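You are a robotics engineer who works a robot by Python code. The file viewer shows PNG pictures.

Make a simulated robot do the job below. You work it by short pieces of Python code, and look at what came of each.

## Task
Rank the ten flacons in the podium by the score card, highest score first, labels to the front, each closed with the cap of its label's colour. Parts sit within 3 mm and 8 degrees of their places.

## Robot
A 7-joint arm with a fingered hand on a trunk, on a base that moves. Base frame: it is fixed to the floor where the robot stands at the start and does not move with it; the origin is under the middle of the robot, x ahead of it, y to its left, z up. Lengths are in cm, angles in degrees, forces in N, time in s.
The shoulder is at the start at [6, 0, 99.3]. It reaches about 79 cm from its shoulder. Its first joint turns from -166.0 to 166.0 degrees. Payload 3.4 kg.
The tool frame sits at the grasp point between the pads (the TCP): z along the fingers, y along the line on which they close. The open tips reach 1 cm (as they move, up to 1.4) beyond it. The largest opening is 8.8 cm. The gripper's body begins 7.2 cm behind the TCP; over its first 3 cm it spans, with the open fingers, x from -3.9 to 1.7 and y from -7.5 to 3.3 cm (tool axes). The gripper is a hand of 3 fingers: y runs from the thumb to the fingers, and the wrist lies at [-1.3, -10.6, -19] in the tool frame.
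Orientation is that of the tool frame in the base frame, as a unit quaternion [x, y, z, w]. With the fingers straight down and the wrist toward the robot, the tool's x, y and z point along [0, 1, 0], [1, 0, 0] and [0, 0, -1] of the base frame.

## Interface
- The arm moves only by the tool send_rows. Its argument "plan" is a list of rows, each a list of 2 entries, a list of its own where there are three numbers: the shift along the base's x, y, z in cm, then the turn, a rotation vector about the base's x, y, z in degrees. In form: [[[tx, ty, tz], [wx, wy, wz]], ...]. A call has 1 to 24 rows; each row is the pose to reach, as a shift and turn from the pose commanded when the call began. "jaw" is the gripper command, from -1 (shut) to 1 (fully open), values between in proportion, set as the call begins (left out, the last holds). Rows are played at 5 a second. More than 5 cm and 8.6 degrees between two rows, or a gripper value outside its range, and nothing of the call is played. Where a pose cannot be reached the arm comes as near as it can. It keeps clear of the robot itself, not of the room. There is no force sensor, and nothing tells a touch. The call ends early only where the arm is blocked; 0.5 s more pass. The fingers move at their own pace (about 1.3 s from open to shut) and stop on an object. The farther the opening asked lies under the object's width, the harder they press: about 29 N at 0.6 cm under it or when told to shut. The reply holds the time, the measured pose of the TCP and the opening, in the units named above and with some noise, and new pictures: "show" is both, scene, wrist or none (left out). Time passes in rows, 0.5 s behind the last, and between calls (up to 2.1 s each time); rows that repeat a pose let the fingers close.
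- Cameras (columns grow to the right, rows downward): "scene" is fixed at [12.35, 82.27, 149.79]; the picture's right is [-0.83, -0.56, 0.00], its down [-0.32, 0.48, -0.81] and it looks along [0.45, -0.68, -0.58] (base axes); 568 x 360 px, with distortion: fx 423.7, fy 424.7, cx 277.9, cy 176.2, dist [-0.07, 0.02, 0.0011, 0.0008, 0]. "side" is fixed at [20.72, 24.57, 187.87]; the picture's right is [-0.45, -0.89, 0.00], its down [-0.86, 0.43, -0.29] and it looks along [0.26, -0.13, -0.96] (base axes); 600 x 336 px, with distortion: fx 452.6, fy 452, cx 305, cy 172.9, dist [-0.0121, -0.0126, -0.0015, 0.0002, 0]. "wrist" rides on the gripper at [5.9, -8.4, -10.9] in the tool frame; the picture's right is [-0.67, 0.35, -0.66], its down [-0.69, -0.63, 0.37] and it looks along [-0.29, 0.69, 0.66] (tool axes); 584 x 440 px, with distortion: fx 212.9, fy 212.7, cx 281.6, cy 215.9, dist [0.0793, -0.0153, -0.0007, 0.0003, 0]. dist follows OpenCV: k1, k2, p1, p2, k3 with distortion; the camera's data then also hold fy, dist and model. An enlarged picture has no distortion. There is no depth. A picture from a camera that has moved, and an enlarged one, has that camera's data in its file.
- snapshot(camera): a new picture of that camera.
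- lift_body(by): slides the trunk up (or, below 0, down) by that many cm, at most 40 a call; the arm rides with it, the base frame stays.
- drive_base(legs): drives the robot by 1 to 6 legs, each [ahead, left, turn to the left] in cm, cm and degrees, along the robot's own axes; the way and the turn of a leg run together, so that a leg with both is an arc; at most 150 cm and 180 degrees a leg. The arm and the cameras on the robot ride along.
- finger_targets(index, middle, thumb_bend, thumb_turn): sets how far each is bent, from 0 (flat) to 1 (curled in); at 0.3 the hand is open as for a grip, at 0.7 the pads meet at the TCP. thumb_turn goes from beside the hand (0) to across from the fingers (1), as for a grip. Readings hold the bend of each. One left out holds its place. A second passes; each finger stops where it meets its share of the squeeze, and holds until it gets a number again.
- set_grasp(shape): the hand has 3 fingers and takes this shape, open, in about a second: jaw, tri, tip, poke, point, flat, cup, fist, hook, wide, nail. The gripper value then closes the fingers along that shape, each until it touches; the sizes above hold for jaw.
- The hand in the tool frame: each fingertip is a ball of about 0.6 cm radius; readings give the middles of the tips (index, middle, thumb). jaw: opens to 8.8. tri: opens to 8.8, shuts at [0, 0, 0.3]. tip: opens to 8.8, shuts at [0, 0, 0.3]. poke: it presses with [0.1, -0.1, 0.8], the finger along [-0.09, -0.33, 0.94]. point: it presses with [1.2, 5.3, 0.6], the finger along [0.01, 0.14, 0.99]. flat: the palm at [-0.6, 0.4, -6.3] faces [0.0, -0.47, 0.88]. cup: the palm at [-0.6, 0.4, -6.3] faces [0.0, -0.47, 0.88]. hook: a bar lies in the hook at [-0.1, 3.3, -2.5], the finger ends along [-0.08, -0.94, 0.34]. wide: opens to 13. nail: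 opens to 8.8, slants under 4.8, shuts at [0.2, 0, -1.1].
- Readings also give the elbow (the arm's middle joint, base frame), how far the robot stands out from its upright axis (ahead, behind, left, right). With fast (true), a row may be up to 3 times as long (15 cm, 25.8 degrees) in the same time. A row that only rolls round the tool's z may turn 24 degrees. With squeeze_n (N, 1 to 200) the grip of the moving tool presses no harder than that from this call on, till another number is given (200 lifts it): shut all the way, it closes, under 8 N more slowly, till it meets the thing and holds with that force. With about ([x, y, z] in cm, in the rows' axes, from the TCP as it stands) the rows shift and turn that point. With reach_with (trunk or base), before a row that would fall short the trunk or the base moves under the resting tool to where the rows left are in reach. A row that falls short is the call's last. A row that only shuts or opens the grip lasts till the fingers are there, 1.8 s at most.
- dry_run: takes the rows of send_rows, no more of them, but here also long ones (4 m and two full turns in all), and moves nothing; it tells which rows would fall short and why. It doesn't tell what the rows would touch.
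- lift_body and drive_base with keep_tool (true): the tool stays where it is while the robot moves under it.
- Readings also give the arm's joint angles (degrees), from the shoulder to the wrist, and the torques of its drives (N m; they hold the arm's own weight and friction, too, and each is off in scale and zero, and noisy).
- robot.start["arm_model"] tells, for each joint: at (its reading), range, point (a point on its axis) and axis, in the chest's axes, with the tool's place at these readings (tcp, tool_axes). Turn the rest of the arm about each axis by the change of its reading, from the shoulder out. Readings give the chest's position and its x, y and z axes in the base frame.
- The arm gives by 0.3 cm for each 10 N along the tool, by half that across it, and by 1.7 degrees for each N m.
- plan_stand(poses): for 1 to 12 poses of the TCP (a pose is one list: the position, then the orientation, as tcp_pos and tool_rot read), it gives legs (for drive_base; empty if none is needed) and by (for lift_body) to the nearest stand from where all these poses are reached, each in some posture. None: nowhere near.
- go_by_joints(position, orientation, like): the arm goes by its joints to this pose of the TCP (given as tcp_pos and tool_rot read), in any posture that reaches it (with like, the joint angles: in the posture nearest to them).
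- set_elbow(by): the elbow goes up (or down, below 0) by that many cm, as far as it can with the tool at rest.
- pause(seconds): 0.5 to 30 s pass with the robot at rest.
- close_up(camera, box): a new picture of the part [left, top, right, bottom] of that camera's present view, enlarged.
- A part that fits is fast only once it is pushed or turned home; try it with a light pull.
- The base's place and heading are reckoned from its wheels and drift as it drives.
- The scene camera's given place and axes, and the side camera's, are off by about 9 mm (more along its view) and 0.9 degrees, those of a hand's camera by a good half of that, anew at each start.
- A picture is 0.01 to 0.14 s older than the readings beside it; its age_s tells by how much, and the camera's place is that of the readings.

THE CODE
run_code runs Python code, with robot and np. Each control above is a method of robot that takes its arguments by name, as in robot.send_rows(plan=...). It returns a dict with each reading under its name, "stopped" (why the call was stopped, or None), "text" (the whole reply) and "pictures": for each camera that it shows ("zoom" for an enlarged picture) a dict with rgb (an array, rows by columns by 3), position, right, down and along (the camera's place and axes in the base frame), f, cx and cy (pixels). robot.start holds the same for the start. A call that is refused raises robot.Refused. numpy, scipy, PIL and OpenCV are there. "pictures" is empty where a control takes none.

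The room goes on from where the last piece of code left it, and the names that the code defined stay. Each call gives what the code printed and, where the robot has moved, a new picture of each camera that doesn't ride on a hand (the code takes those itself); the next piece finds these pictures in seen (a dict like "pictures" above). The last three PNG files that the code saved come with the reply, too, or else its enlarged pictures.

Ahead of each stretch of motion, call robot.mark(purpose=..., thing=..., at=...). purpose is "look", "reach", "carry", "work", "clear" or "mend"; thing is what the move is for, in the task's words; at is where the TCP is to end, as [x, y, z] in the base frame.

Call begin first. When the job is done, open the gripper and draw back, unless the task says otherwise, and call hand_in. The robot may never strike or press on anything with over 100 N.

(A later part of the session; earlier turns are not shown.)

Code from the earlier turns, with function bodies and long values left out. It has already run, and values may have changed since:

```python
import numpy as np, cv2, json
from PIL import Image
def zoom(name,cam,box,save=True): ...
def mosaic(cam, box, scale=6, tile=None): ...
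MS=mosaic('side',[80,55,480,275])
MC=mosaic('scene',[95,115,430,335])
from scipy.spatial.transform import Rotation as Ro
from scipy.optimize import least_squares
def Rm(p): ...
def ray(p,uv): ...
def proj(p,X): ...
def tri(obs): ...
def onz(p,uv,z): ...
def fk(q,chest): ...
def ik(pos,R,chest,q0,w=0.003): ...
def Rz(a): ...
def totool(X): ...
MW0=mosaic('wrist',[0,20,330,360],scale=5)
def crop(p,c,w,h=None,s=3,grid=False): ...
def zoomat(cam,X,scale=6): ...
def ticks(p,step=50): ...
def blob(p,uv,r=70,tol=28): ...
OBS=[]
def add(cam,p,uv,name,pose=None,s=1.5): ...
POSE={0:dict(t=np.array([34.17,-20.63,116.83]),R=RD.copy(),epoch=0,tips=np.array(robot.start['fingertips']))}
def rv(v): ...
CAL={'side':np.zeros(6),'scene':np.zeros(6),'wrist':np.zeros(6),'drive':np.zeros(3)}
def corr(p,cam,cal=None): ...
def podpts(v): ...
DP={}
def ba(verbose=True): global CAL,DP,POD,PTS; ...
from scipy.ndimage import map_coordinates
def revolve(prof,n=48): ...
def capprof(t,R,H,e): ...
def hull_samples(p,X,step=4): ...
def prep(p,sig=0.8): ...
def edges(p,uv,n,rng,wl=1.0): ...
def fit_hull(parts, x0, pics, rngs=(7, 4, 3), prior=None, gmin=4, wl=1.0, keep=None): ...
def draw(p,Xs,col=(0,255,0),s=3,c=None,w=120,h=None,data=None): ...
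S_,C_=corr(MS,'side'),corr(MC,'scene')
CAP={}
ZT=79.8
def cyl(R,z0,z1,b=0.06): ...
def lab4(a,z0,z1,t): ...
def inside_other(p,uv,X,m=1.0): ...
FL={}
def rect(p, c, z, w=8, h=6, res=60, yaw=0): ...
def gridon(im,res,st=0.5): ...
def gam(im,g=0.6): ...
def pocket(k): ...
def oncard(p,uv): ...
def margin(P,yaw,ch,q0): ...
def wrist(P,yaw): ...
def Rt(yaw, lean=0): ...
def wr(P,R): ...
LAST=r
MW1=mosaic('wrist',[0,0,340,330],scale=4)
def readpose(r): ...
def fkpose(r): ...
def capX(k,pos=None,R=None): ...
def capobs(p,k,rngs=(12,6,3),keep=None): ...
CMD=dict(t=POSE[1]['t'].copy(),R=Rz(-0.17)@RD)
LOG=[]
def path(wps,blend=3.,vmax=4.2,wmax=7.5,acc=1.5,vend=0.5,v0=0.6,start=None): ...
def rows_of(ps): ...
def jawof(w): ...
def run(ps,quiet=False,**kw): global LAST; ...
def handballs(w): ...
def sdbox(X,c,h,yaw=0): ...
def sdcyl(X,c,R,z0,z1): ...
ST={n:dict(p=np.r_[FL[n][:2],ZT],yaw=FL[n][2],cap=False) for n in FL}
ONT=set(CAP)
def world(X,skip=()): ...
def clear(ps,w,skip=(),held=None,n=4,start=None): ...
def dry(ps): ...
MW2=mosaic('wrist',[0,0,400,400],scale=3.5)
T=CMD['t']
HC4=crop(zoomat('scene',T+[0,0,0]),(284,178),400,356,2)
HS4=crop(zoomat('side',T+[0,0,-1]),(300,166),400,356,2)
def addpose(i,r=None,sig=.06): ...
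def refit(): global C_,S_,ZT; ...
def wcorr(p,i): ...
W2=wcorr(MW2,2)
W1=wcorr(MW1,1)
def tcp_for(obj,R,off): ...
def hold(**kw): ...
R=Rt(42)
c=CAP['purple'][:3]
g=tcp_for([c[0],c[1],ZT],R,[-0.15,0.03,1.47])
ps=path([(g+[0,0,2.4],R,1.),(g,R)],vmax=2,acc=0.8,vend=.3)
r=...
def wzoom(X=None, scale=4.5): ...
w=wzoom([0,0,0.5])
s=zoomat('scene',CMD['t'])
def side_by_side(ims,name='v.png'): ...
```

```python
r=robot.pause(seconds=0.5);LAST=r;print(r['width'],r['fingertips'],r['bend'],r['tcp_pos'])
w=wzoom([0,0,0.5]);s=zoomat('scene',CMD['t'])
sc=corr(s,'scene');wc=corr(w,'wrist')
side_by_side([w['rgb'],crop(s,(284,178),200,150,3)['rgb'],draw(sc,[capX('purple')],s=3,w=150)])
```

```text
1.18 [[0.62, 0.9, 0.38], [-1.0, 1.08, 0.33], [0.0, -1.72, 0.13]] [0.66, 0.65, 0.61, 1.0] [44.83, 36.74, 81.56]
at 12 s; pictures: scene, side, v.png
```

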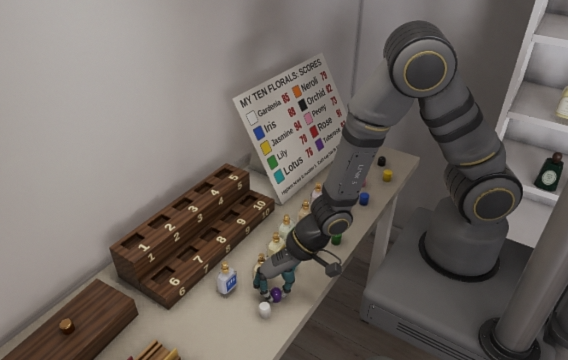

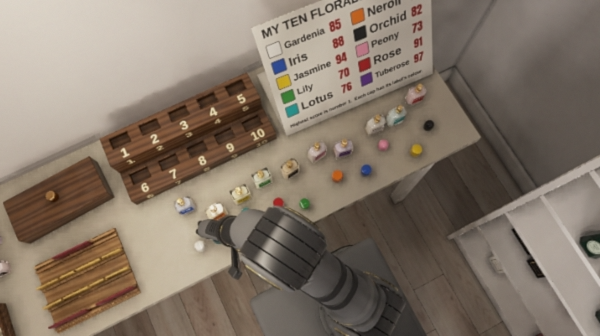

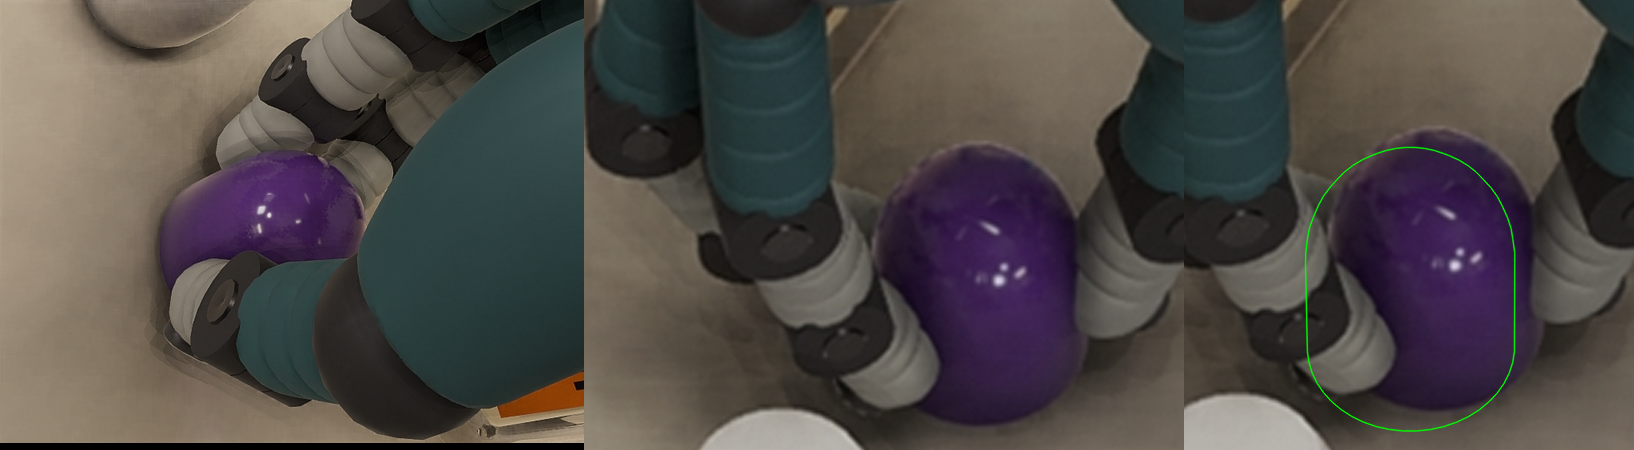

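```python
CLAB={}
for k in CAP:
    uv=proj(C_,CAP[k][:3]+[0,0,1.4]).astype(int);CLAB[k]=np.median(prep(C_)[uv[1]-15:uv[1]+15,uv[0]-15:uv[0]+15].reshape(-1,3),0)
print({k:v.round(0).tolist() for k,v in CLAB.items()})
def samp(p,uv):
    lab=prep(p);return np.stack([map_coordinates(lab[...,c],[uv[:,1],uv[:,0]],order=1,mode='nearest') for c in range(3)],-1)
def is_col(k,lab):
    c=CLAB[k];ch=np.hypot(lab[:,1],lab[:,2])
    if k=='black': return (lab[:,0]<22)&(ch<10)
    if k=='white': return (lab[:,0]>40)&(ch<12)
    dh=np.abs((np.degrees(np.arctan2(lab[:,2],lab[:,1])-np.arctan2(c[2],c[1]))+180)%360-180)
    return (dh<28)&(ch>0.35*np.hypot(c[1],c[2]))
def occluded(p,X3,B,m=0.05):
    o=np.array(p['position']);d=X3-o;L=np.linalg.norm(d,axis=1);d=d/L[:,None]
    t=(B[None,:,:3]-o)@np.eye(3);t=np.einsum('nk,bk->nb',d,B[:,:3]-o)
    dist=np.linalg.norm(o+d[:,None,:]*t[...,None]-B[None,:,:3],axis=2)
    return ((dist<B[None,:,3]+m)&(t<L[:,None]+0.5)).any(1)
def handworld(tips=None,t=None,R=None):
    tips=np.array(LAST['fingertips'] if tips is None else tips);t=CMD['t'] if t is None else t;R=CMD['R'] if R is None else R
    B=handballs((tips[0,1]+tips[1,1])/2-tips[2,1]-1.3)[:-2].copy();dy=((tips[0,1]+tips[1,1])/2+tips[2,1])/2+0.05
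    B[:40,1]+=dy*np.clip((B[:40,2]+7.5)/7.9,0,1)
    B[:,:3]=B[:,:3]@R.T+t;return B
def fitcap(k,pics,p0,rngs=(14,8,5,3,2),tiltsig=4.,wfree=0.06):
    # pose of the held cap: centre of its mouth and tilt; the hand camera may shift a little
    B=handworld()
    def parts(x): return [capX(k,x[:3]+[0,0,1.3],rv([x[3],x[4],0]))-rv([x[3],x[4],0])@[0,0,1.3]]
    def keep(p,mi,X3,uv,ins): return is_col(k,ins)&~occluded(p,X3,B)
    x,m,data=fit_hull(parts,np.r_[p0,0,0],pics,rngs=rngs,keep=keep,prior=lambda x:x[3:5]/tiltsig,wl=0.7)
    Rc=rv([x[3],x[4],0]);mouth=x[:3]+[0,0,1.3]-Rc@[0,0,1.3]
    ims=[]
    for p,d in zip(pics,data):
        c=proj(p,x[:3]+[0,0,1.3]);w_=int(5*p['f']/np.linalg.norm(x[:3]-p['position']));s_=400/w_
        im=draw(p,parts(x),s=s_,w=w_,c=c)
        for e in d[6]: cv2.circle(im,tuple(int(v) for v in (e-np.round(c-w_/2))*s_+(s_-1)/2),1,(255,0,0),-1)
        ims.append(im)
    return mouth,Rc,x,m,ims
wc['rs']=2.;wc['step']=5
mouth,Rc,x,m,ims=fitcap('purple',[sc,wc],CAP['purple'][:3]+[-0.1,-0.3,0])
print(mouth.round(2),x.round(2),m,'tool',((mouth-CMD['t'])@CMD['R']).round(2));side_by_side(ims)
```

```text
{'white': [76.0, 0.0, 3.0], 'purple': [27.0, 32.0, -34.0], 'teal': [41.0, -24.0, -6.0], 'red': [30.0, 42.0, 26.0], 'green': [33.0, -28.0, 25.0], 'orange': [39.0, 29.0, 42.0], 'blue': [23.0, 14.0, -36.0], 'pink': [52.0, 26.0, 1.0], 'yellow': [50.0, 2.0, 52.0], 'black': [7.0, 1.0, 1.0]}
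[44.76 36.38 80.08] [44.88 36.38 80.07  0.24  5.49] 0.31818148214042563 tool [-0.24 -0.29  1.41]
at 12 s; pictures: v.png
```

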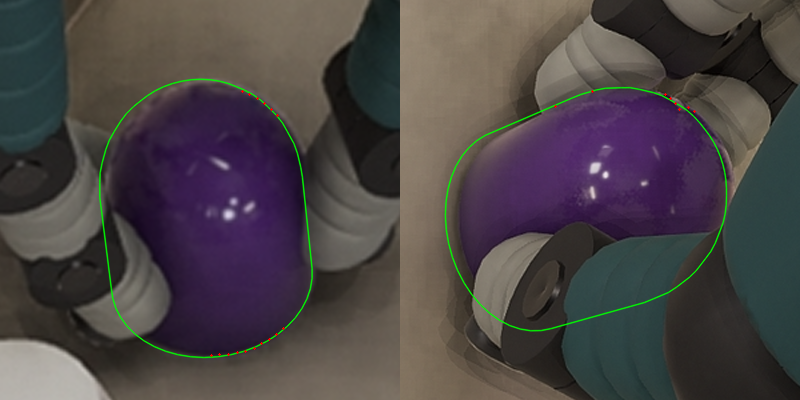

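```python
def handworld(tips=None,t=None,R=None):
    tips=np.array(LAST['fingertips'] if tips is None else tips);t=CMD['t'] if t is None else t;R=CMD['R'] if R is None else R
    B=[]
    ch=[[((.76,2.6,-6.85),.9,0),((.9,4.15,-3.15),.75,.45),((.7,4.95,-1.2),.62,.76),((.47,4.9,.23),.56,1)],
        [((-1,3.0,-7.3),.9,0),((-.94,5.5,-3.35),.75,.45),((-.9,5.55,-1.3),.62,.76),((-.92,5.0,.25),.56,1)],
        [((1.,-2.5,-8.4),1.2,0),((.6,-3.2,-6.2),1.45,.2),((.3,-3.9,-4.3),1.0,.38),((.2,-4.7,-1.5),.8,.72),((-.07,-5.06,.07),.66,1)]]
    for ci,c in enumerate(ch):
        d=tips[ci]-np.array(c[-1][0]);pts=[np.array(p)+d*f for p,r,f in c]
        for i in range(len(c)-1):
            for u in np.linspace(0,1,7): B.append((*(pts[i]*(1-u)+pts[i+1]*u),c[i][1]*(1-u)+c[i+1][1]*u))
    for y,z in ((2,-8),(1,-8.5),(0,-9),(-1,-9.5),(-2,-10)): B+=[(-1.2,y,z,1.5),(0.3,y,z,1.4)]
    for u in (1.5,3,5,7): B.append((*(np.array([-1.3,-4.6,-11])+u*np.array([0,-.6,-.8])),3.7))
    B=np.array(B);B[:,:3]=B[:,:3]@R.T+t;return B
def occluded(p,X3,B,m=0.0):
    o=np.array(p['position']);d=X3-o;L=np.linalg.norm(d,axis=1);d=d/L[:,None]
    t=np.einsum('nk,bk->nb',d,B[:,:3]-o)
    dist=np.linalg.norm(o+d[:,None,:]*t[...,None]-B[None,:,:3],axis=2)
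    rr=B[None,:,3]+m;tin=t-np.sqrt(np.maximum(rr**2-dist**2,0))
    return ((dist<rr)&(tin<L[:,None])&(t>2.5)).any(1)
def is_col(k,lab):
    c=CLAB[k];ch=np.hypot(lab[:,1],lab[:,2])
    if k=='black': return (lab[:,0]<30)&(ch<12)
    if k=='white': return (lab[:,0]>35)&(ch<14)
    dh=np.abs((np.degrees(np.arctan2(lab[:,2],lab[:,1])-np.arctan2(c[2],c[1]))+180)%360-180)
    return (dh<45)&(ch>0.2*np.hypot(c[1],c[2]))
def showballs(p,B):
    im=p['rgb'].copy()
    for b in B[:-4]:
        uv=proj(p,b[:3]);z=(b[:3]-p['position'])@p['along']
        if z>3: cv2.circle(im,tuple(int(v) for v in uv),int(b[3]*p['f']/z),(255,255,0),1)
    return im
mouth,Rc,x,m,ims=fitcap('purple',[sc,wc],CAP['purple'][:3]+[-0.1,-0.3,0])
print(mouth.round(2),x.round(2),m,'tool',((mouth-CMD['t'])@CMD['R']).round(2))
side_by_side(ims+[showballs(wc,handworld()),showballs(crop({k:v for k,v in sc.items() if k!='lab'},(284,150),240,220,2),handworld())])
f=ST['Tuberose']['p'];Rf=Rt(ST['Tuberose']['yaw'])
ps=path([(CMD['t']+[0,0,10],CMD['R'],5),(f+[0,0,12.5],Rf,4),(f+[0,0,10.2],Rf)])
print(len(ps),dry(ps),clear(ps,1.6,['purple'],held=[[0,0,0.3,1.3]]))
```

```text
[44.81 36.25 80.06] [44.83 36.35 80.06 -4.43  0.86] 0.25665549207841 tool [-0.37 -0.35  1.43]
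14 would fall short: row 5, 6, 7, 8, 9, 10, 11, 12 (row 5: joint 4 at its end (1 is at the shoulder); short by 1.0 cm and 2.0 degrees; another posture of the arm reaches the last pose; with reach_with the robot looks for a place from which the rows are in reach)
fingertips at the last pose, as now bent (base frame): [[51.2, 0.6, 89.7], [51.1, -1.0, 89.8], [48.5, 0.5, 89.9]] [(0.2, 'table', 0, 84), (0.7, 'Tuberose', 13, 84), (0.82, 'white', 0, 7), (1.14, 'Neroli', 0, 21)]
at 12 s; pictures: scene, side, v.png
```

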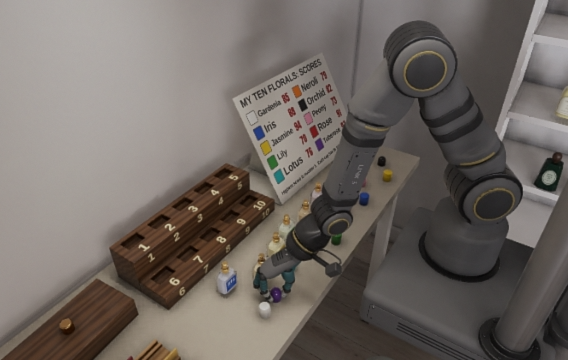

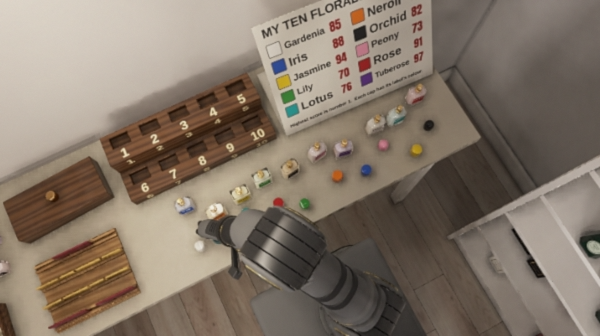

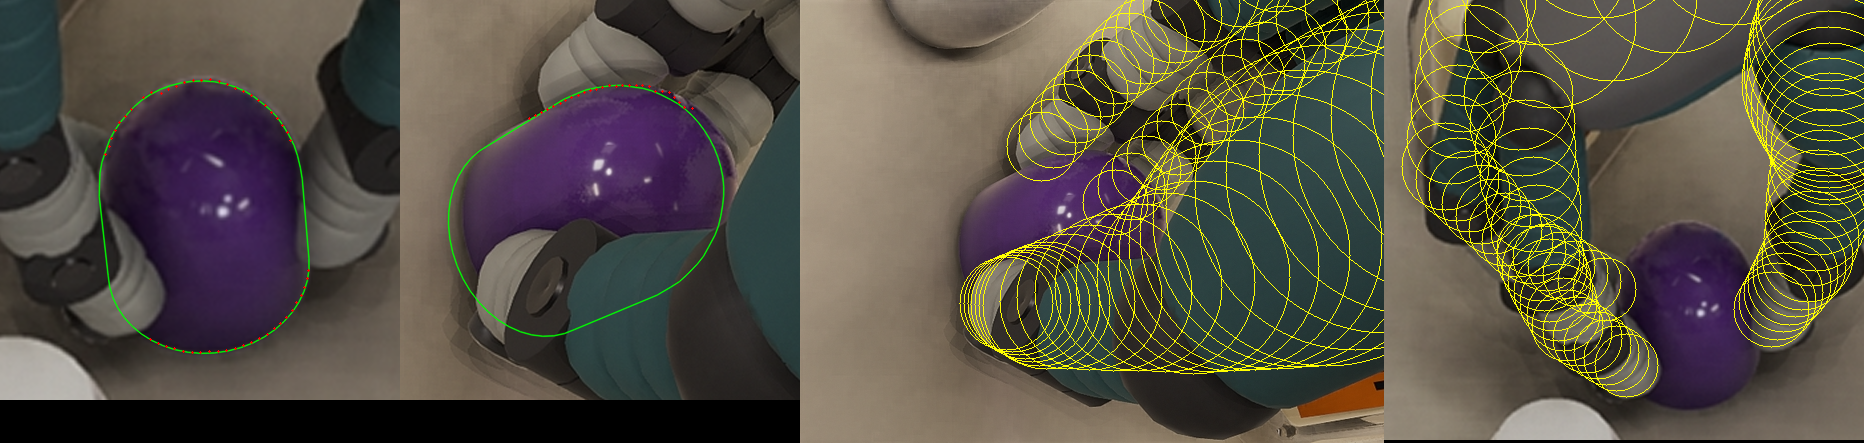

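```python
NOZ={n:(FL[n][3],FL[n][6]) for n in FL}
LAB=(1.5,1.53,4.37,1.40)
def flparts(n,p=None,R=None):
    s=ST[n];p=s['p'] if p is None else p;R=Rz(s['yaw']) if R is None else R
    return [cyl(NOZ[n][0],6.9,7.89)@R.T+p,cyl(NOZ[n][1],5.68,6.5)@R.T+p,lab4(*LAB)@R.T+p]
def worldballs(skip=()):
    B=[]
    for n,s in ST.items():
        if n in skip: continue
        R=Rz(s['yaw'])
        for y in (-.9,0,.9):
            for z in (1.2,2.2,3.2,4.2): B.append((*(s['p']+R@[0,y,z]),1.4))
        for z in (6,6.7,7.4): B.append((*(s['p']+[0,0,z]),1.22 if s['cap'] else .72))
    for k in ONT:
        if k not in skip:
            for z in (.8,1.9): B.append((*(CAP[k][:3]+[0,0,z]),1.25))
    return np.array(B)
def gfit(items,x0,pics,rngs,prior,gmin=4,wl=0.7,warp=None):
    # items: dicts with X(x)->points, keep(p,X3,uv,inside)->mask, cams
    x=np.array(x0,float)
    def PX(p,X,x): return proj(p,warp(p,X,x) if warp else X)
    for rng in rngs:
        data=[]
        for p in pics:
            h,w=p['rgb'].shape[:2]
            for ii,it in enumerate(items):
                if 'cams' in it and p['cam'] not in it['cams']: continue
                X=it['X'](x);Xw=warp(p,X,x) if warp else X
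                if ((Xw-p['position'])@p['along']).min()<4: continue
                c=proj(p,Xw.mean(0))
                if not(0<c[0]<w and 0<c[1]<h): continue
                S=hull_samples(p,Xw,p.get('step',3)*it.get('step',1))
                if len(S)<4: continue
                i,j,f,n=S[:,0].astype(int),S[:,1].astype(int),S[:,2:3],S[:,3:]
                X3=X[i]*(1-f)+X[j]*f;uv=PX(p,X3,x)
                d,g,ins=edges(p,uv,n,rng*p.get('rs',1),wl)
                ok=(g>gmin)&(uv[:,0]>6)&(uv[:,1]>6)&(uv[:,0]<w-7)&(uv[:,1]<h-7)
                ok&=(samp(p,uv+n*(rng*p.get('rs',1)+3))[:,0]>0.5)
                ok&=it['keep'](p,X3,uv,ins,x)
                if ok.sum()>3: data.append((p,ii,i[ok],j[ok],f[ok],n[ok],(uv+d[:,None]*n)[ok]))
        def res(x):
            Xs={ii:items[ii]['X'](x) for ii in {d[1] for d in data}}
            o=[((PX(p,Xs[ii][i]*(1-f)+Xs[ii][j]*f,x)-e)*n).sum(1)/p.get('rs',1) for p,ii,i,j,f,n,e in data]
            return np.concatenate(o+[prior(x)])
        s=least_squares(res,x,loss='cauchy',f_scale=max(0.8,rng/5),x_scale='jac');x=s.x
    try: sd=np.sqrt(np.diag(np.linalg.inv(s.jac.T@s.jac)))
    except Exception: sd=x*0+9
    return x,np.median(np.abs(s.fun)),data,sd
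def static_items(HB,skip=(),extra=None,cams=('wrist',)):
    items=[];c0=CMD['t']
    for k in ONT:
        if k in skip or np.linalg.norm(CAP[k][:3]-c0)>22: continue
        B=np.vstack([HB,worldballs((k,)+tuple(skip))]+([extra] if extra is not None else []));X=capX(k)
        items.append(dict(X=lambda x,X=X:X,keep=lambda p,X3,uv,ins,x,B=B,k=k:~occluded(p,X3,B,.12)&is_col(k,ins),cams=cams,step=2,name=k))
    for n,s in ST.items():
        if n in skip or np.linalg.norm(s['p']-c0)>24: continue
        B=np.vstack([HB,worldballs((n,)+tuple(skip))]+([extra] if extra is not None else []));P=flparts(n);z0=s['p'][2]
        if not s['cap']:
            items.append(dict(X=lambda x,X=P[0]:X,keep=lambda p,X3,uv,ins,x,B=B,z0=z0,P=P:~occluded(p,X3,B,.12)&(X3[:,2]>z0+7.0)&~inside_other(p,proj(p,X3),P[1],3),cams=cams,name=n))
            items.append(dict(X=lambda x,X=P[1]:X,keep=lambda p,X3,uv,ins,x,B=B,z0=z0,P=P:~occluded(p,X3,B,.12)&(X3[:,2]<z0+6.4)&~inside_other(p,proj(p,X3),P[0],3),cams=cams,name=n))
        if n!='Gardenia':
            nf=Rz(s['yaw'])@[-1,0,0]
            items.append(dict(X=lambda x,X=P[2]:X,keep=lambda p,X3,uv,ins,x,B=B,nf=nf,z0=z0,n=n:~occluded(p,X3,B,.12)&(((p['position']-X3)@nf)/np.linalg.norm(p['position']-X3,axis=1)>0.15)&(X3[:,2]>ST[n].get('zvis',0)),cams=cams,step=2,name=n))
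    return items
# hand camera's true mount in the tool frame, from the fitted poses
Ms=[]
for i,p in ((0,MW0),(1,MW1),(2,MW2)):
    q=corr(p,'wrist');P=POSE[i];Ms.append(((q['position']-P['t'])@P['R'],P['R'].T@Rm(q)));print(Ms[-1][0].round(2),np.degrees(Ro.from_matrix(Ms[-1][1]@Ms[0][1].T).as_rotvec()).round(2))
for nm,(t,R) in {'read':readpose(LAST),'fk':fkpose(LAST),'cmd':(CMD['t'],CMD['R'])}.items(): print(nm,((wc['position']-t)@R).round(2),np.degrees(Ro.from_matrix(R.T@Rm(wc)@Ms[0][1].T).as_rotvec()).round(2))
f=ST['Tuberose']['p'];Rf=Rt(ST['Tuberose']['yaw'])
for via in ((52,25,93),(53,25,93)):
    ps=path([(CMD['t']+[1,0,10.5],CMD['R'],5),(via,Rt(28),8),(f+[0,0,12.5],Rf,4),(f+[0,0,10.2],Rf)])
    print(len(ps),dry(ps),clear(ps,2.2,['purple'],held=[[0,0,0.3,1.3]]))
```

```text
[  5.55  -8.24 -11.39] [0. 0. 0.]
[  5.42  -8.12 -11.11] [ 0.05  0.   -0.02]
[  5.51  -8.22 -11.22] [-0.01 -0.   -0.05]
read [  5.41  -8.15 -11.22] [-0.01 -0.04  0.01]
fk [  5.43  -8.22 -11.29] [ 0.02 -0.    0.07]
cmd [  5.36  -8.22 -11.26] [-0.32  0.1   0.01]
14 every row is in reach [(0.2, 'table', 0, 84), (0.7, 'Tuberose', 13, 84), (0.78, 'white', 0, 7), (0.9, 'Neroli', 1, 23)]
15 every row is in reach [(0.17, 'table', 0, 84), (0.7, 'Tuberose', 14, 84), (0.78, 'white', 0, 7), (0.85, 'Neroli', 2, 23)]
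at 12 s; pictures: scene, side
```

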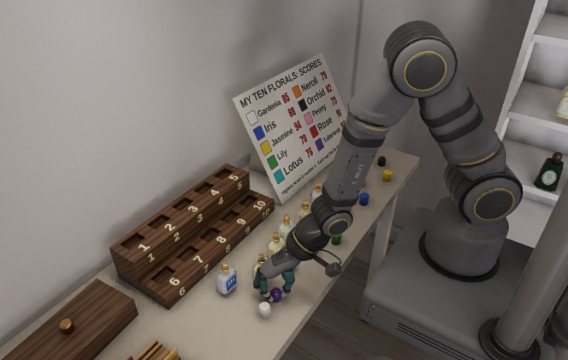

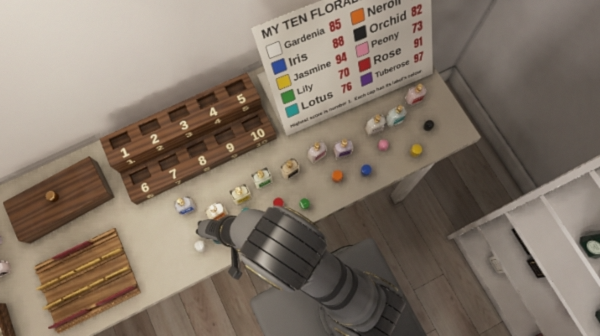

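```python
MN_t=np.array([5.91,-8.38,-10.94]);MN_R=Ro.from_matrix([POSE[i]['R'].T@Rm(p) for i,p in ((0,MW0),(1,MW1),(2,MW2))]).mean().as_matrix()
def withpose(p,t,R,mt,mR):
    q={k:v for k,v in p.items() if k!='lab'};q['position']=t+R@mt;q['right'],q['down'],q['along']=(R@mR).T;return q
for i,p in ((0,MW0),(1,MW1),(2,MW2)):
    P=POSE[i];tc=np.array(p['position'])-P['R']@MN_t;print(i,(tc-P['t']).round(2));P['t']=P['t']*2/3+tc/3;P['sig']=[.05]*3+[.06]*3
for o in OBS:
    if o['cam']=='wrist': P=POSE[o['pose']];o['p']=withpose(o['p'],P['t'],P['R'],MN_t,MN_R)
ba();refit()
M_t=MN_t+MN_R@CAL['wrist'][:3];M_R=MN_R@rv(CAL['wrist'][3:]);print(M_t.round(2),{i:DP[i].round(2) for i in DP})
def toolest(w=None):
    t,R=readpose(LAST);tf,Rf=fkpose(LAST);ts=[t,tf];Rs=[R,Rf]
    if w is not None:
        Rw=Rm(w)@MN_R.T;ts.append(np.array(w['position'])-Rw@MN_t);Rs+=[Rw,Rw]
    return np.mean(ts,0),Ro.from_matrix(Rs).mean().as_matrix()
def grab(X=None,box=(120,60,440,400),scale=4,side=True):
    global TE
    X=CMD['t'] if X is None else X
    w=mosaic('wrist',list(box),scale=scale);TE=toolest(w)
    w=withpose(w,*TE,M_t,M_R);w.update(cam='wrist',rs=1.5,step=4)
    out=[w]
    for cam in ('scene','side')[:1+side]:
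        s=corr(zoomat(cam,X),cam);s.update(cam=cam,rs=1,step=2.5);out.append(s)
    return out
def wwarp(p,X,x):
    # x[:6]: correction of the tool pose; for the hand camera move the world the other way
    if p['cam']!='wrist': return X
    return (X-TE[0]-x[:3])@rv(x[3:6])+TE[0]
def realtips(c_tool,r):
    T=np.array(LAST['fingertips'],float)
    for i in range(3):
        d=T[i,:2]-c_tool[:2];L=np.linalg.norm(d);T[i,:2]=c_tool[:2]+d/L*max(L,r+(.6 if i==2 else .52))
    return T
def overlay(p,items,x,data,c3,size,out=420):
    pw=lambda X: wwarp(p,X,x)
    c=proj(p,pw(np.array(c3)));w_=int(size*p['f']/((c3-p['position'])@p['along']));s_=out/w_
    Xs=[pw(it['X'](x)) for it in items if ('cams' not in it or p['cam'] in it['cams'])];Xs=[X for X in Xs if ((X-p['position'])@p['along']).min()>4]
    im=draw(p,Xs,s=s_,w=w_,c=c)
    for d in data:
        if d[0] is p:
            for e in d[6]: cv2.circle(im,tuple(int(v) for v in (e-np.round(c-w_/2))*s_+(s_-1)/2+.5),1,(255,0,0),-1)
    return im
def fit_heldcap(k,pics,h0,hs=(.3,.3,.2,5,5),rngs=(10,6,4,2.5,2),skip=(),size=7,big=16):
    # h: cap's point 1.3 cm above its mouth in the tool frame, and tilt about the tool's x and y
    t,R=TE;h0=np.array(h0,float);HB=handworld(realtips(h0,1.21),t,R);X0=capX(k,np.zeros(3))-[0,0,1.3];F=np.diag([1,-1,-1.])
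    def cappose(x):
        Rw=rv(x[3:6])@R;Rc=Rw@rv([x[9],x[10],0])@F;return t+x[:3]+Rw@x[6:9],Rc
    def X(x):
        c,Rc=cappose(x);return X0@Rc.T+c
    WB=np.vstack([HB,worldballs((k,)+tuple(skip))])
    items=[dict(X=X,keep=lambda p,X3,uv,ins,x:is_col(k,ins)&~occluded(p,X3,WB,0.03),name='held')]
    c=t+R@h0;items+=static_items(HB,(k,)+tuple(skip),extra=np.array([[*(c+[0,0,z]),1.25] for z in (-.6,0,.7)]))
    x0=np.r_[np.zeros(6),h0]
    x,m,data,sd=gfit(items,x0,pics,rngs,lambda x:(x-x0)/np.r_[[.06]*3,[.08]*3,hs]*0.7,warp=wwarp)
    c,Rc=cappose(x);ax=Rc[:,2];mouth=c-1.3*ax
    print('tool corr',x[:6].round(2),'tool-cmd',(t+x[:3]-CMD['t']).round(2),'| in hand',x[6:].round(2),'sd',sd[6:].round(2),'med',round(m,2),'\n   mouth',mouth.round(2),'axis',np.degrees(ax[:2]).round(1),'pts',[(d[0]['cam'],items[d[1]]['name'],len(d[2])) for d in data])
    side_by_side([overlay(p,items,x,data,c,size) for p in pics]+[overlay(pics[0],items,x,data,c,big)])
    return dict(h=x[6:],mouth=mouth,ax=ax,t=t+x[:3],R=rv(x[3:6])@R)
ONT.discard('purple')
pics=grab(side=False)
HF=fit_heldcap('purple',pics,[-.3,-.3,.15,0,0])
```

```text
0 [-0.04  0.1   0.19]
1 [ 0.08 -0.03 -0.1 ]
2 [-0.05  0.03  0.02]
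side [-0.37  0.23  0.75 -0.1  -0.22  0.37]
scene [-0.78 -0.47 -0.66  0.26 -0.04  0.07]
wrist [0.54 0.07 0.06 0.07 0.35 0.12]
drive [ 0.25  0.26 -0.08]
pod [66.06 32.03  0.01 83.56 88.92  7.4   7.84  1.45  2.29] +- [0.08 0.07 0.13 0.08 0.08 0.01 0.03 0.01 0.01] cost 117.6 239
  big wrist p10_2 0 [5.2 5. ]
  big side T:0 0 [ 4.7 -7.5]
ZT 80.11 [80.14 80.07 80.05 80.1  80.13 80.1  80.12 80.1  80.14 80.11]
[  5.48  -8.2  -11.23] {0: array([ 0.  ,  0.  ,  0.  ,  0.  , -0.02, -0.  ]), 1: array([ 0.03, -0.02,  0.01, -0.  , -0.01, -0.03]), 2: array([-0.03,  0.01, -0.01, -0.01,  0.01,  0.01])}
Traceback (most recent call last):
  File "code26", line 61, in <module>
    HF=fit_heldcap('purple',pics,[-.3,-.3,.15,0,0])
  File "code26", line 52, in fit_heldcap
    c=t+R@h0;items+=static_items(HB,(k,)+tuple(skip),extra=np.array([[*(c+[0,0,z]),1.25] for z in (-.6,0,.7)]))
        ~^~~
ValueError: matmul: Input operand 1 has a mismatch in its core dimension 0, with gufunc signature (n?,k),(k,m?)->(n?,m?) (size 5 is different from 3)
at 12 s; pictures: 156_zoom.png, 157_zoom.png, 158_zoom.png
```

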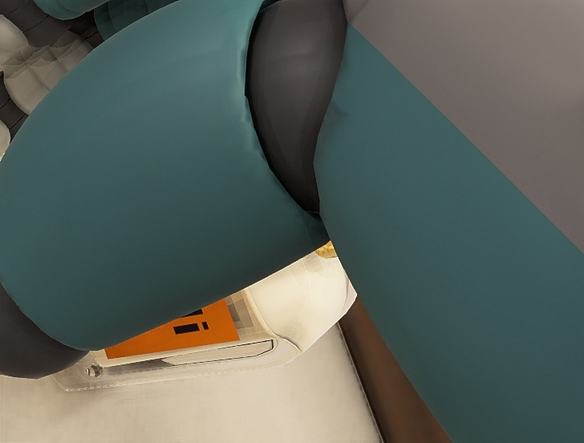

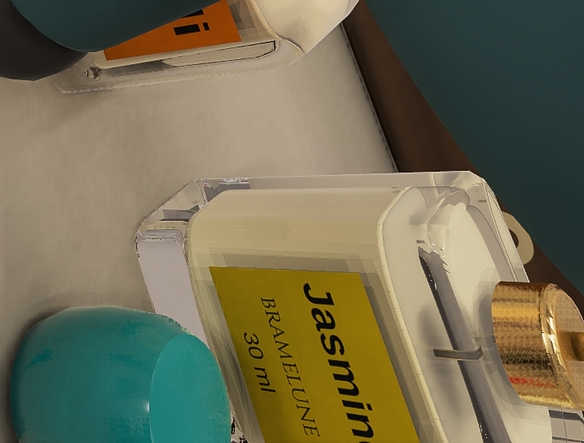

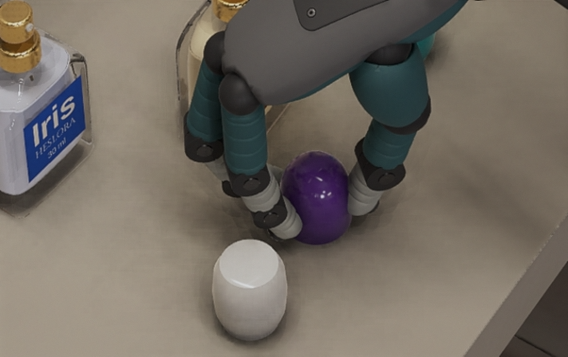

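```python
def fit_heldcap(k,pics,h0,hs=(.3,.3,.2,5,5),rngs=(10,6,4,2.5,2),skip=(),size=7,big=18):
    t,R=TE;h0=np.array(h0,float);HB=handworld(realtips(h0,1.21),t,R);X0=capX(k,np.zeros(3))-[0,0,1.3];F=np.diag([1,-1,-1.])
    def cappose(x):
        Rw=rv(x[3:6])@R;Rc=Rw@rv([x[9],x[10],0])@F;return t+x[:3]+Rw@x[6:9],Rc
    def X(x):
        c,Rc=cappose(x);return X0@Rc.T+c
    WB=np.vstack([HB,worldballs((k,)+tuple(skip))])
    items=[dict(X=X,keep=lambda p,X3,uv,ins,x:is_col(k,ins)&~occluded(p,X3,WB,0.03),name='held')]
    c=t+R@h0[:3];items+=static_items(HB,(k,)+tuple(skip),extra=np.array([[*(c+[0,0,z]),1.25] for z in (-.6,0,.7)]))
    x0=np.r_[np.zeros(6),h0]
    x,m,data,sd=gfit(items,x0,pics,rngs,lambda x:(x-x0)/np.r_[[.06]*3,[.08]*3,hs]*0.7,warp=wwarp)
    c,Rc=cappose(x);ax=Rc[:,2];mouth=c-1.3*ax
    print('tool corr',x[:6].round(2),'tool-cmd',(t+x[:3]-CMD['t']).round(2),'| in hand',x[6:].round(2),'sd',sd[6:].round(2),'med',round(m,2),'\n   mouth',mouth.round(2),'axis',np.degrees(ax[:2]).round(1),'pts',[(d[0]['cam'],items[d[1]]['name'],len(d[2])) for d in data])
    side_by_side([overlay(p,items,x,data,c,size) for p in pics]+[overlay(pics[0],items,x,data,c,big)])
    return dict(h=x[6:],mouth=mouth,ax=ax,t=t+x[:3],R=rv(x[3:6])@R)
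HF=fit_heldcap('purple',pics,[-.3,-.3,.15,0,0])
```

```text
tool corr [-0.04 -0.03 -0.04  0.03  0.49 -0.03] tool-cmd [ 0.02 -0.04  0.02] | in hand [-0.28 -0.2   0.13 -0.72 -0.65] sd [0.01 0.01 0.02 0.97 0.83] med 0.32 
   mouth [44.89 36.4  80.08] axis [-0.7 -0.3] pts [('wrist', 'held', 56), ('wrist', 'teal', 44), ('wrist', 'white', 55), ('wrist', 'Neroli', 20), ('wrist', 'Jasmine', 62), ('scene', 'held', 74)]
at 12 s; pictures: v.png
```

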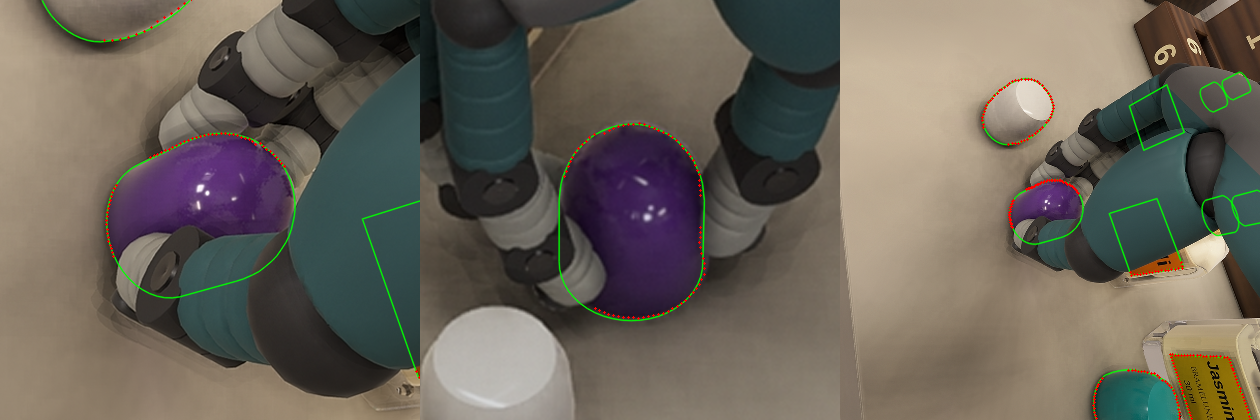

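```python
def mouth_tool(h): return np.array(h[:3])+rv([h[3],h[4],0])@[0,0,1.3]
f=ST['Tuberose']['p'];Rf=Rt(ST['Tuberose']['yaw'])
g=tcp_for(f+[0,0,8.55],Rf,mouth_tool(HF['h']))
robot.mark(purpose='carry',thing='purple cap onto the Tuberose flacon',at=g.round(2).tolist())
ps=path([(CMD['t']+[0.5,0,10.5],CMD['R'],5),((52,25,93),Rt(28),8),(g+[0,0,2.5],Rf,3),(g,Rf)])
d=dry(ps);print(d,clear(ps,2.2,['purple'],held=[[0,0,0.3,1.3]]))
_run=run
def run(ps,**kw):
    global LAST
    assert len(ps)<=24,len(ps)
    r=robot.send_rows(plan=rows_of(ps),**kw);LAST=r
    CMD['t'],CMD['R']=ps[-1][0].copy(),ps[-1][1].copy()
    t,R=readpose(r);tf,Rf=fkpose(r)
    LOG.append(dict(cmd=CMD['t'].copy(),R=CMD['R'].copy(),t=t,Rr=R,tf=tf,Rf=Rf,r={k:v for k,v in r.items() if k!='pictures'}))
    known={'stopped','text','time_s','tcp_pos','tool_rot','width','shape','bend','fingertips','joint angles','joint torques','elbow','trunk travel left (down, up)','robot x, y, heading','stands out','chest position','chest axes','pictures'}
    if r['stopped']: print('!!!',r['text'])
    elif set(r)-known: print('  +',{k:r[k] for k in set(r)-known})
    print(len(ps),'rows t',r['time_s'],'cmd',CMD['t'].round(2),'read-cmd',(t-CMD['t']).round(2),'fk-cmd',(tf-CMD['t']).round(2),'rot',np.degrees(Ro.from_matrix(Rf@CMD['R'].T).as_rotvec()).round(2),'w',r['width'],'tips',r['fingertips'],'\n   q',r['joint angles'],'tau',r['joint torques'],'cz',r['chest position'][2])
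    return r
if 'every row' in d:
    r=run(ps)
    pics=grab()
    HF2=fit_heldcap('purple',pics,HF['h'],hs=(.1,.1,.1,4,4))
    print(ST['Tuberose'])
```

```text
every row is in reach [(0.12, 'table', 0, 84), (0.48, 'Tuberose', 13, 84), (0.79, 'white', 0, 7), (1.01, 'Neroli', 1, 22)]
  + {"joints allow a turn about the tool's z of": [10.0, -200.0]}
14 rows t 15.3 cmd [50.35  0.53 90.09] read-cmd [ 0.07 -0.09  0.16] fk-cmd [ 0.17 -0.15  0.14] rot [ 0.06 -0.19  0.05] w 1.09 tips [[0.47, 0.85, 0.38], [-1.0, 1.08, 0.33], [0.02, -1.6, 0.24]] 
   q [10.5, 11.7, -23.0, 135.7, 96.4, 17.8, -113.0] tau [0.0, -4.12, -0.76, -3.18, 0.16, 0.06, -0.04] cz 108.21
tool corr [ 0.06 -0.   -0.    0.22  0.02  0.04] tool-cmd [ 0.16 -0.12  0.15] | in hand [-0.31 -0.28  0.07 -2.16 -3.24] sd [0.02 0.02 0.03 0.99 0.7 ] med 0.31 
   mouth [50.22  0.09 88.87] axis [-1.8  3.2] pts [('wrist', 'held', 59), ('wrist', 'orange', 37), ('wrist', 'blue', 19), ('wrist', 'pink', 48), ('wrist', 'Peony', 35), ('wrist', 'Peony', 40), ('wrist', 'Peony', 55), ('wrist', 'Tuberose', 36), ('wrist', 'Tuberose', 50), ('wrist', 'Gardenia', 15), ('wrist', 'Gardenia', 17), ('wrist', 'Lotus', 27), ('wrist', 'Lotus', 27), ('wrist', 'Lotus', 36), ('scene', 'held', 58), ('side', 'held', 23)]
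{'p': array([50.12737547,  0.27446866, 80.10700216]), 'yaw': np.float64(-9.887622192258123), 'cap': False}
at 15 s; pictures: scene, side, v.png
```

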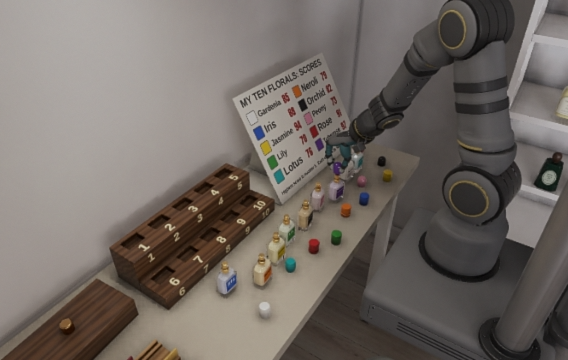

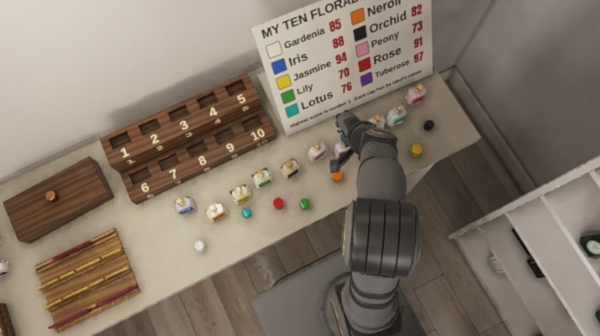

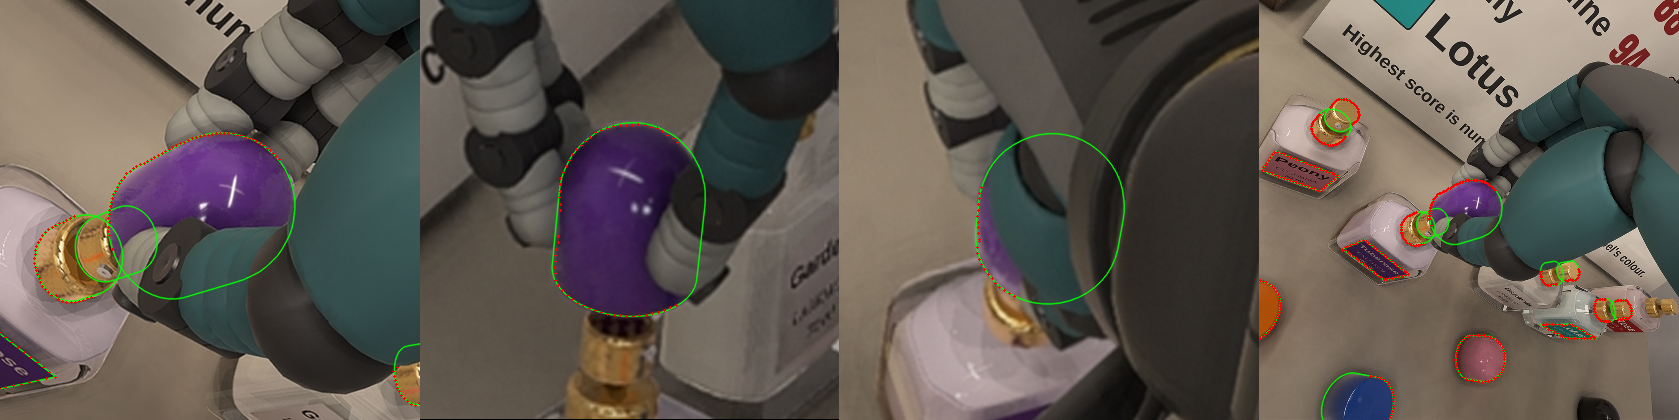

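```python
def level_pose(HF,target,gain=0.8):
    # commanded pose that puts the cap's mouth at target with its axis upright
    ax=HF['ax'];w=np.cross(ax,[0,0,1.]);dR=Ro.from_rotvec(w*gain).as_matrix()
    Rn=dR@CMD['R'];off=HF['t']-CMD['t']
    return np.asarray(target)-dR@(HF['mouth']-HF['t'])-off,Rn
f=ST['Tuberose']['p']
robot.mark(purpose='work',thing='purple cap onto the Tuberose flacon',at=level_pose(HF2,f+[0,0,5.5])[0].round(2).tolist())
a,Rn=level_pose(HF2,f+[0,0,8.3]);b,_=level_pose(HF2,f+[0,0,5.7])
ps=[(a,Rn)]+[(a+(b-a)*u,Rn) for u in (.2,.45,.68,.86,1)]
r=run(ps)
pics=grab()
HF3=fit_heldcap('purple',pics,HF2['h'],hs=(.1,.1,.3,4,4))
print('mouth over table',HF3['mouth']-f)
```

```text
+ {"joints allow a turn about the tool's z of": [360.0, -200.0]}
6 rows t 17.1 cmd [50.29  0.66 87.03] read-cmd [0.18 0.06 0.68] fk-cmd [0.2  0.08 0.66] rot [-0.29 -0.43  0.1 ] w 1.16 tips [[0.4, 0.7, 0.3], [-1.0, 1.08, 0.33], [-0.07, -1.8, 0.28]] 
   q [11.6, 17.8, -22.3, 134.1, 101.9, 21.0, -117.1] tau [0.76, -0.25, -1.92, 0.14, -0.4, -1.29, -0.21] cz 108.17
tool corr [0.01 0.02 0.05 0.21 0.03 0.07] tool-cmd [0.2  0.11 0.74] | in hand [-0.4  -0.5  -0.23 -5.74 -8.23] sd [0.02 0.02 0.03 0.92 0.7 ] med 0.35 
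   mouth [50.01  0.3  86.7 ] axis [-3.3  6.5] pts [('wrist', 'held', 57), ('wrist', 'orange', 57), ('wrist', 'blue', 18), ('wrist', 'pink', 53), ('wrist', 'Peony', 39), ('wrist', 'Peony', 43), ('wrist', 'Peony', 59), ('wrist', 'Tuberose', 54), ('wrist', 'Gardenia', 31), ('wrist', 'Gardenia', 18), ('wrist', 'Lotus', 17), ('wrist', 'Lotus', 31), ('wrist', 'Lotus', 40), ('scene', 'held', 55), ('side', 'held', 20)]
mouth over table [-0.1211059   0.02798545  6.59480719]
at 17 s; pictures: scene, side, v.png
```

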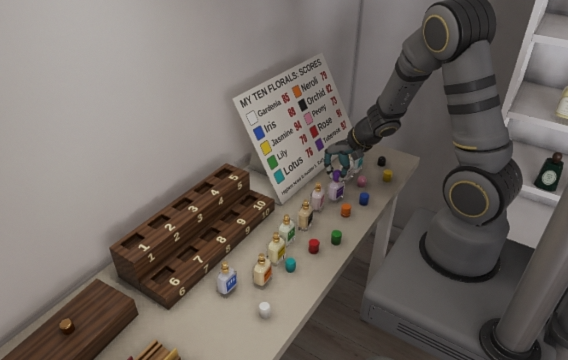

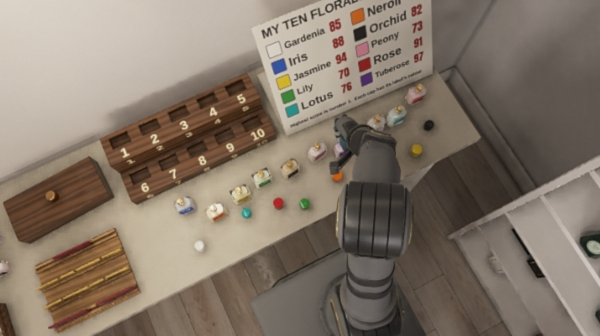

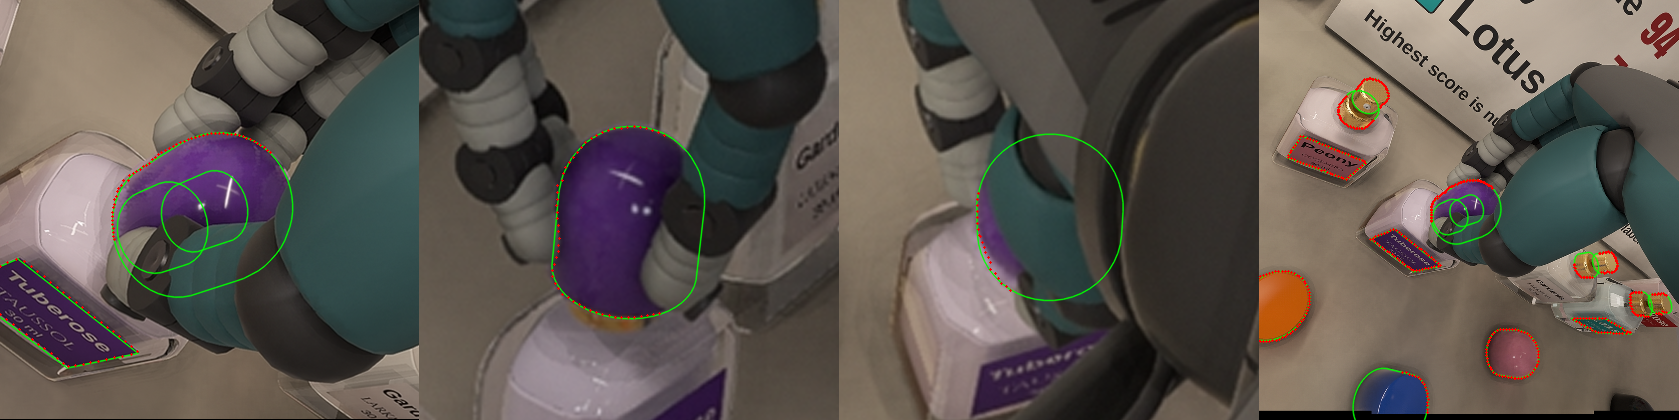

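```python
def nolab(p): return {k:v for k,v in p.items() if k!='lab'}
s=corr(zoomat('scene',f+[0,0,5.5]),'scene');s.update(cam='scene')
P=flparts('Tuberose');c=proj(s,f+[0,0,6])
w=wzoom([0,0,1.5],6);w=withpose(w,HF3['t'],HF3['R'],M_t,M_R)
sd=corr(zoomat('side',f+[0,0,5.5]),'side')
side_by_side([gam(draw(s,[],s=4,w=130,h=170,c=c),.75),draw(s,P,s=4,w=130,h=170,c=c),w['rgb'],draw(sd,P[1:],s=3,w=130,h=170,c=proj(sd,f+[0,0,5]))])
for L in LOG: print(L['cmd'].round(2),((L['t']+L['tf'])/2-L['cmd']).round(2),L['r']['joint torques'])
```

```text
[44.72 36.7  85.3 ] [ 0.   -0.08  0.29] [0.39, -4.45, 0.43, -2.73, -0.03, 0.22, 0.04]
[44.82 36.76 81.49] [ 0.04 -0.01 -0.  ] [-0.15, -4.51, -0.75, -1.84, 0.08, 0.35, -0.05]
[44.82 36.76 81.49] [ 0.03 -0.02  0.02] [0.46, -4.47, -0.38, -2.29, -0.05, 0.25, 0.04]
[50.35  0.53 90.09] [ 0.12 -0.12  0.15] [0.0, -4.12, -0.76, -3.18, 0.16, 0.06, -0.04]
[50.29  0.66 87.03] [0.19 0.07 0.67] [0.76, -0.25, -1.92, 0.14, -0.4, -1.29, -0.21]
at 17 s; pictures: none, as the robot has not moved
```

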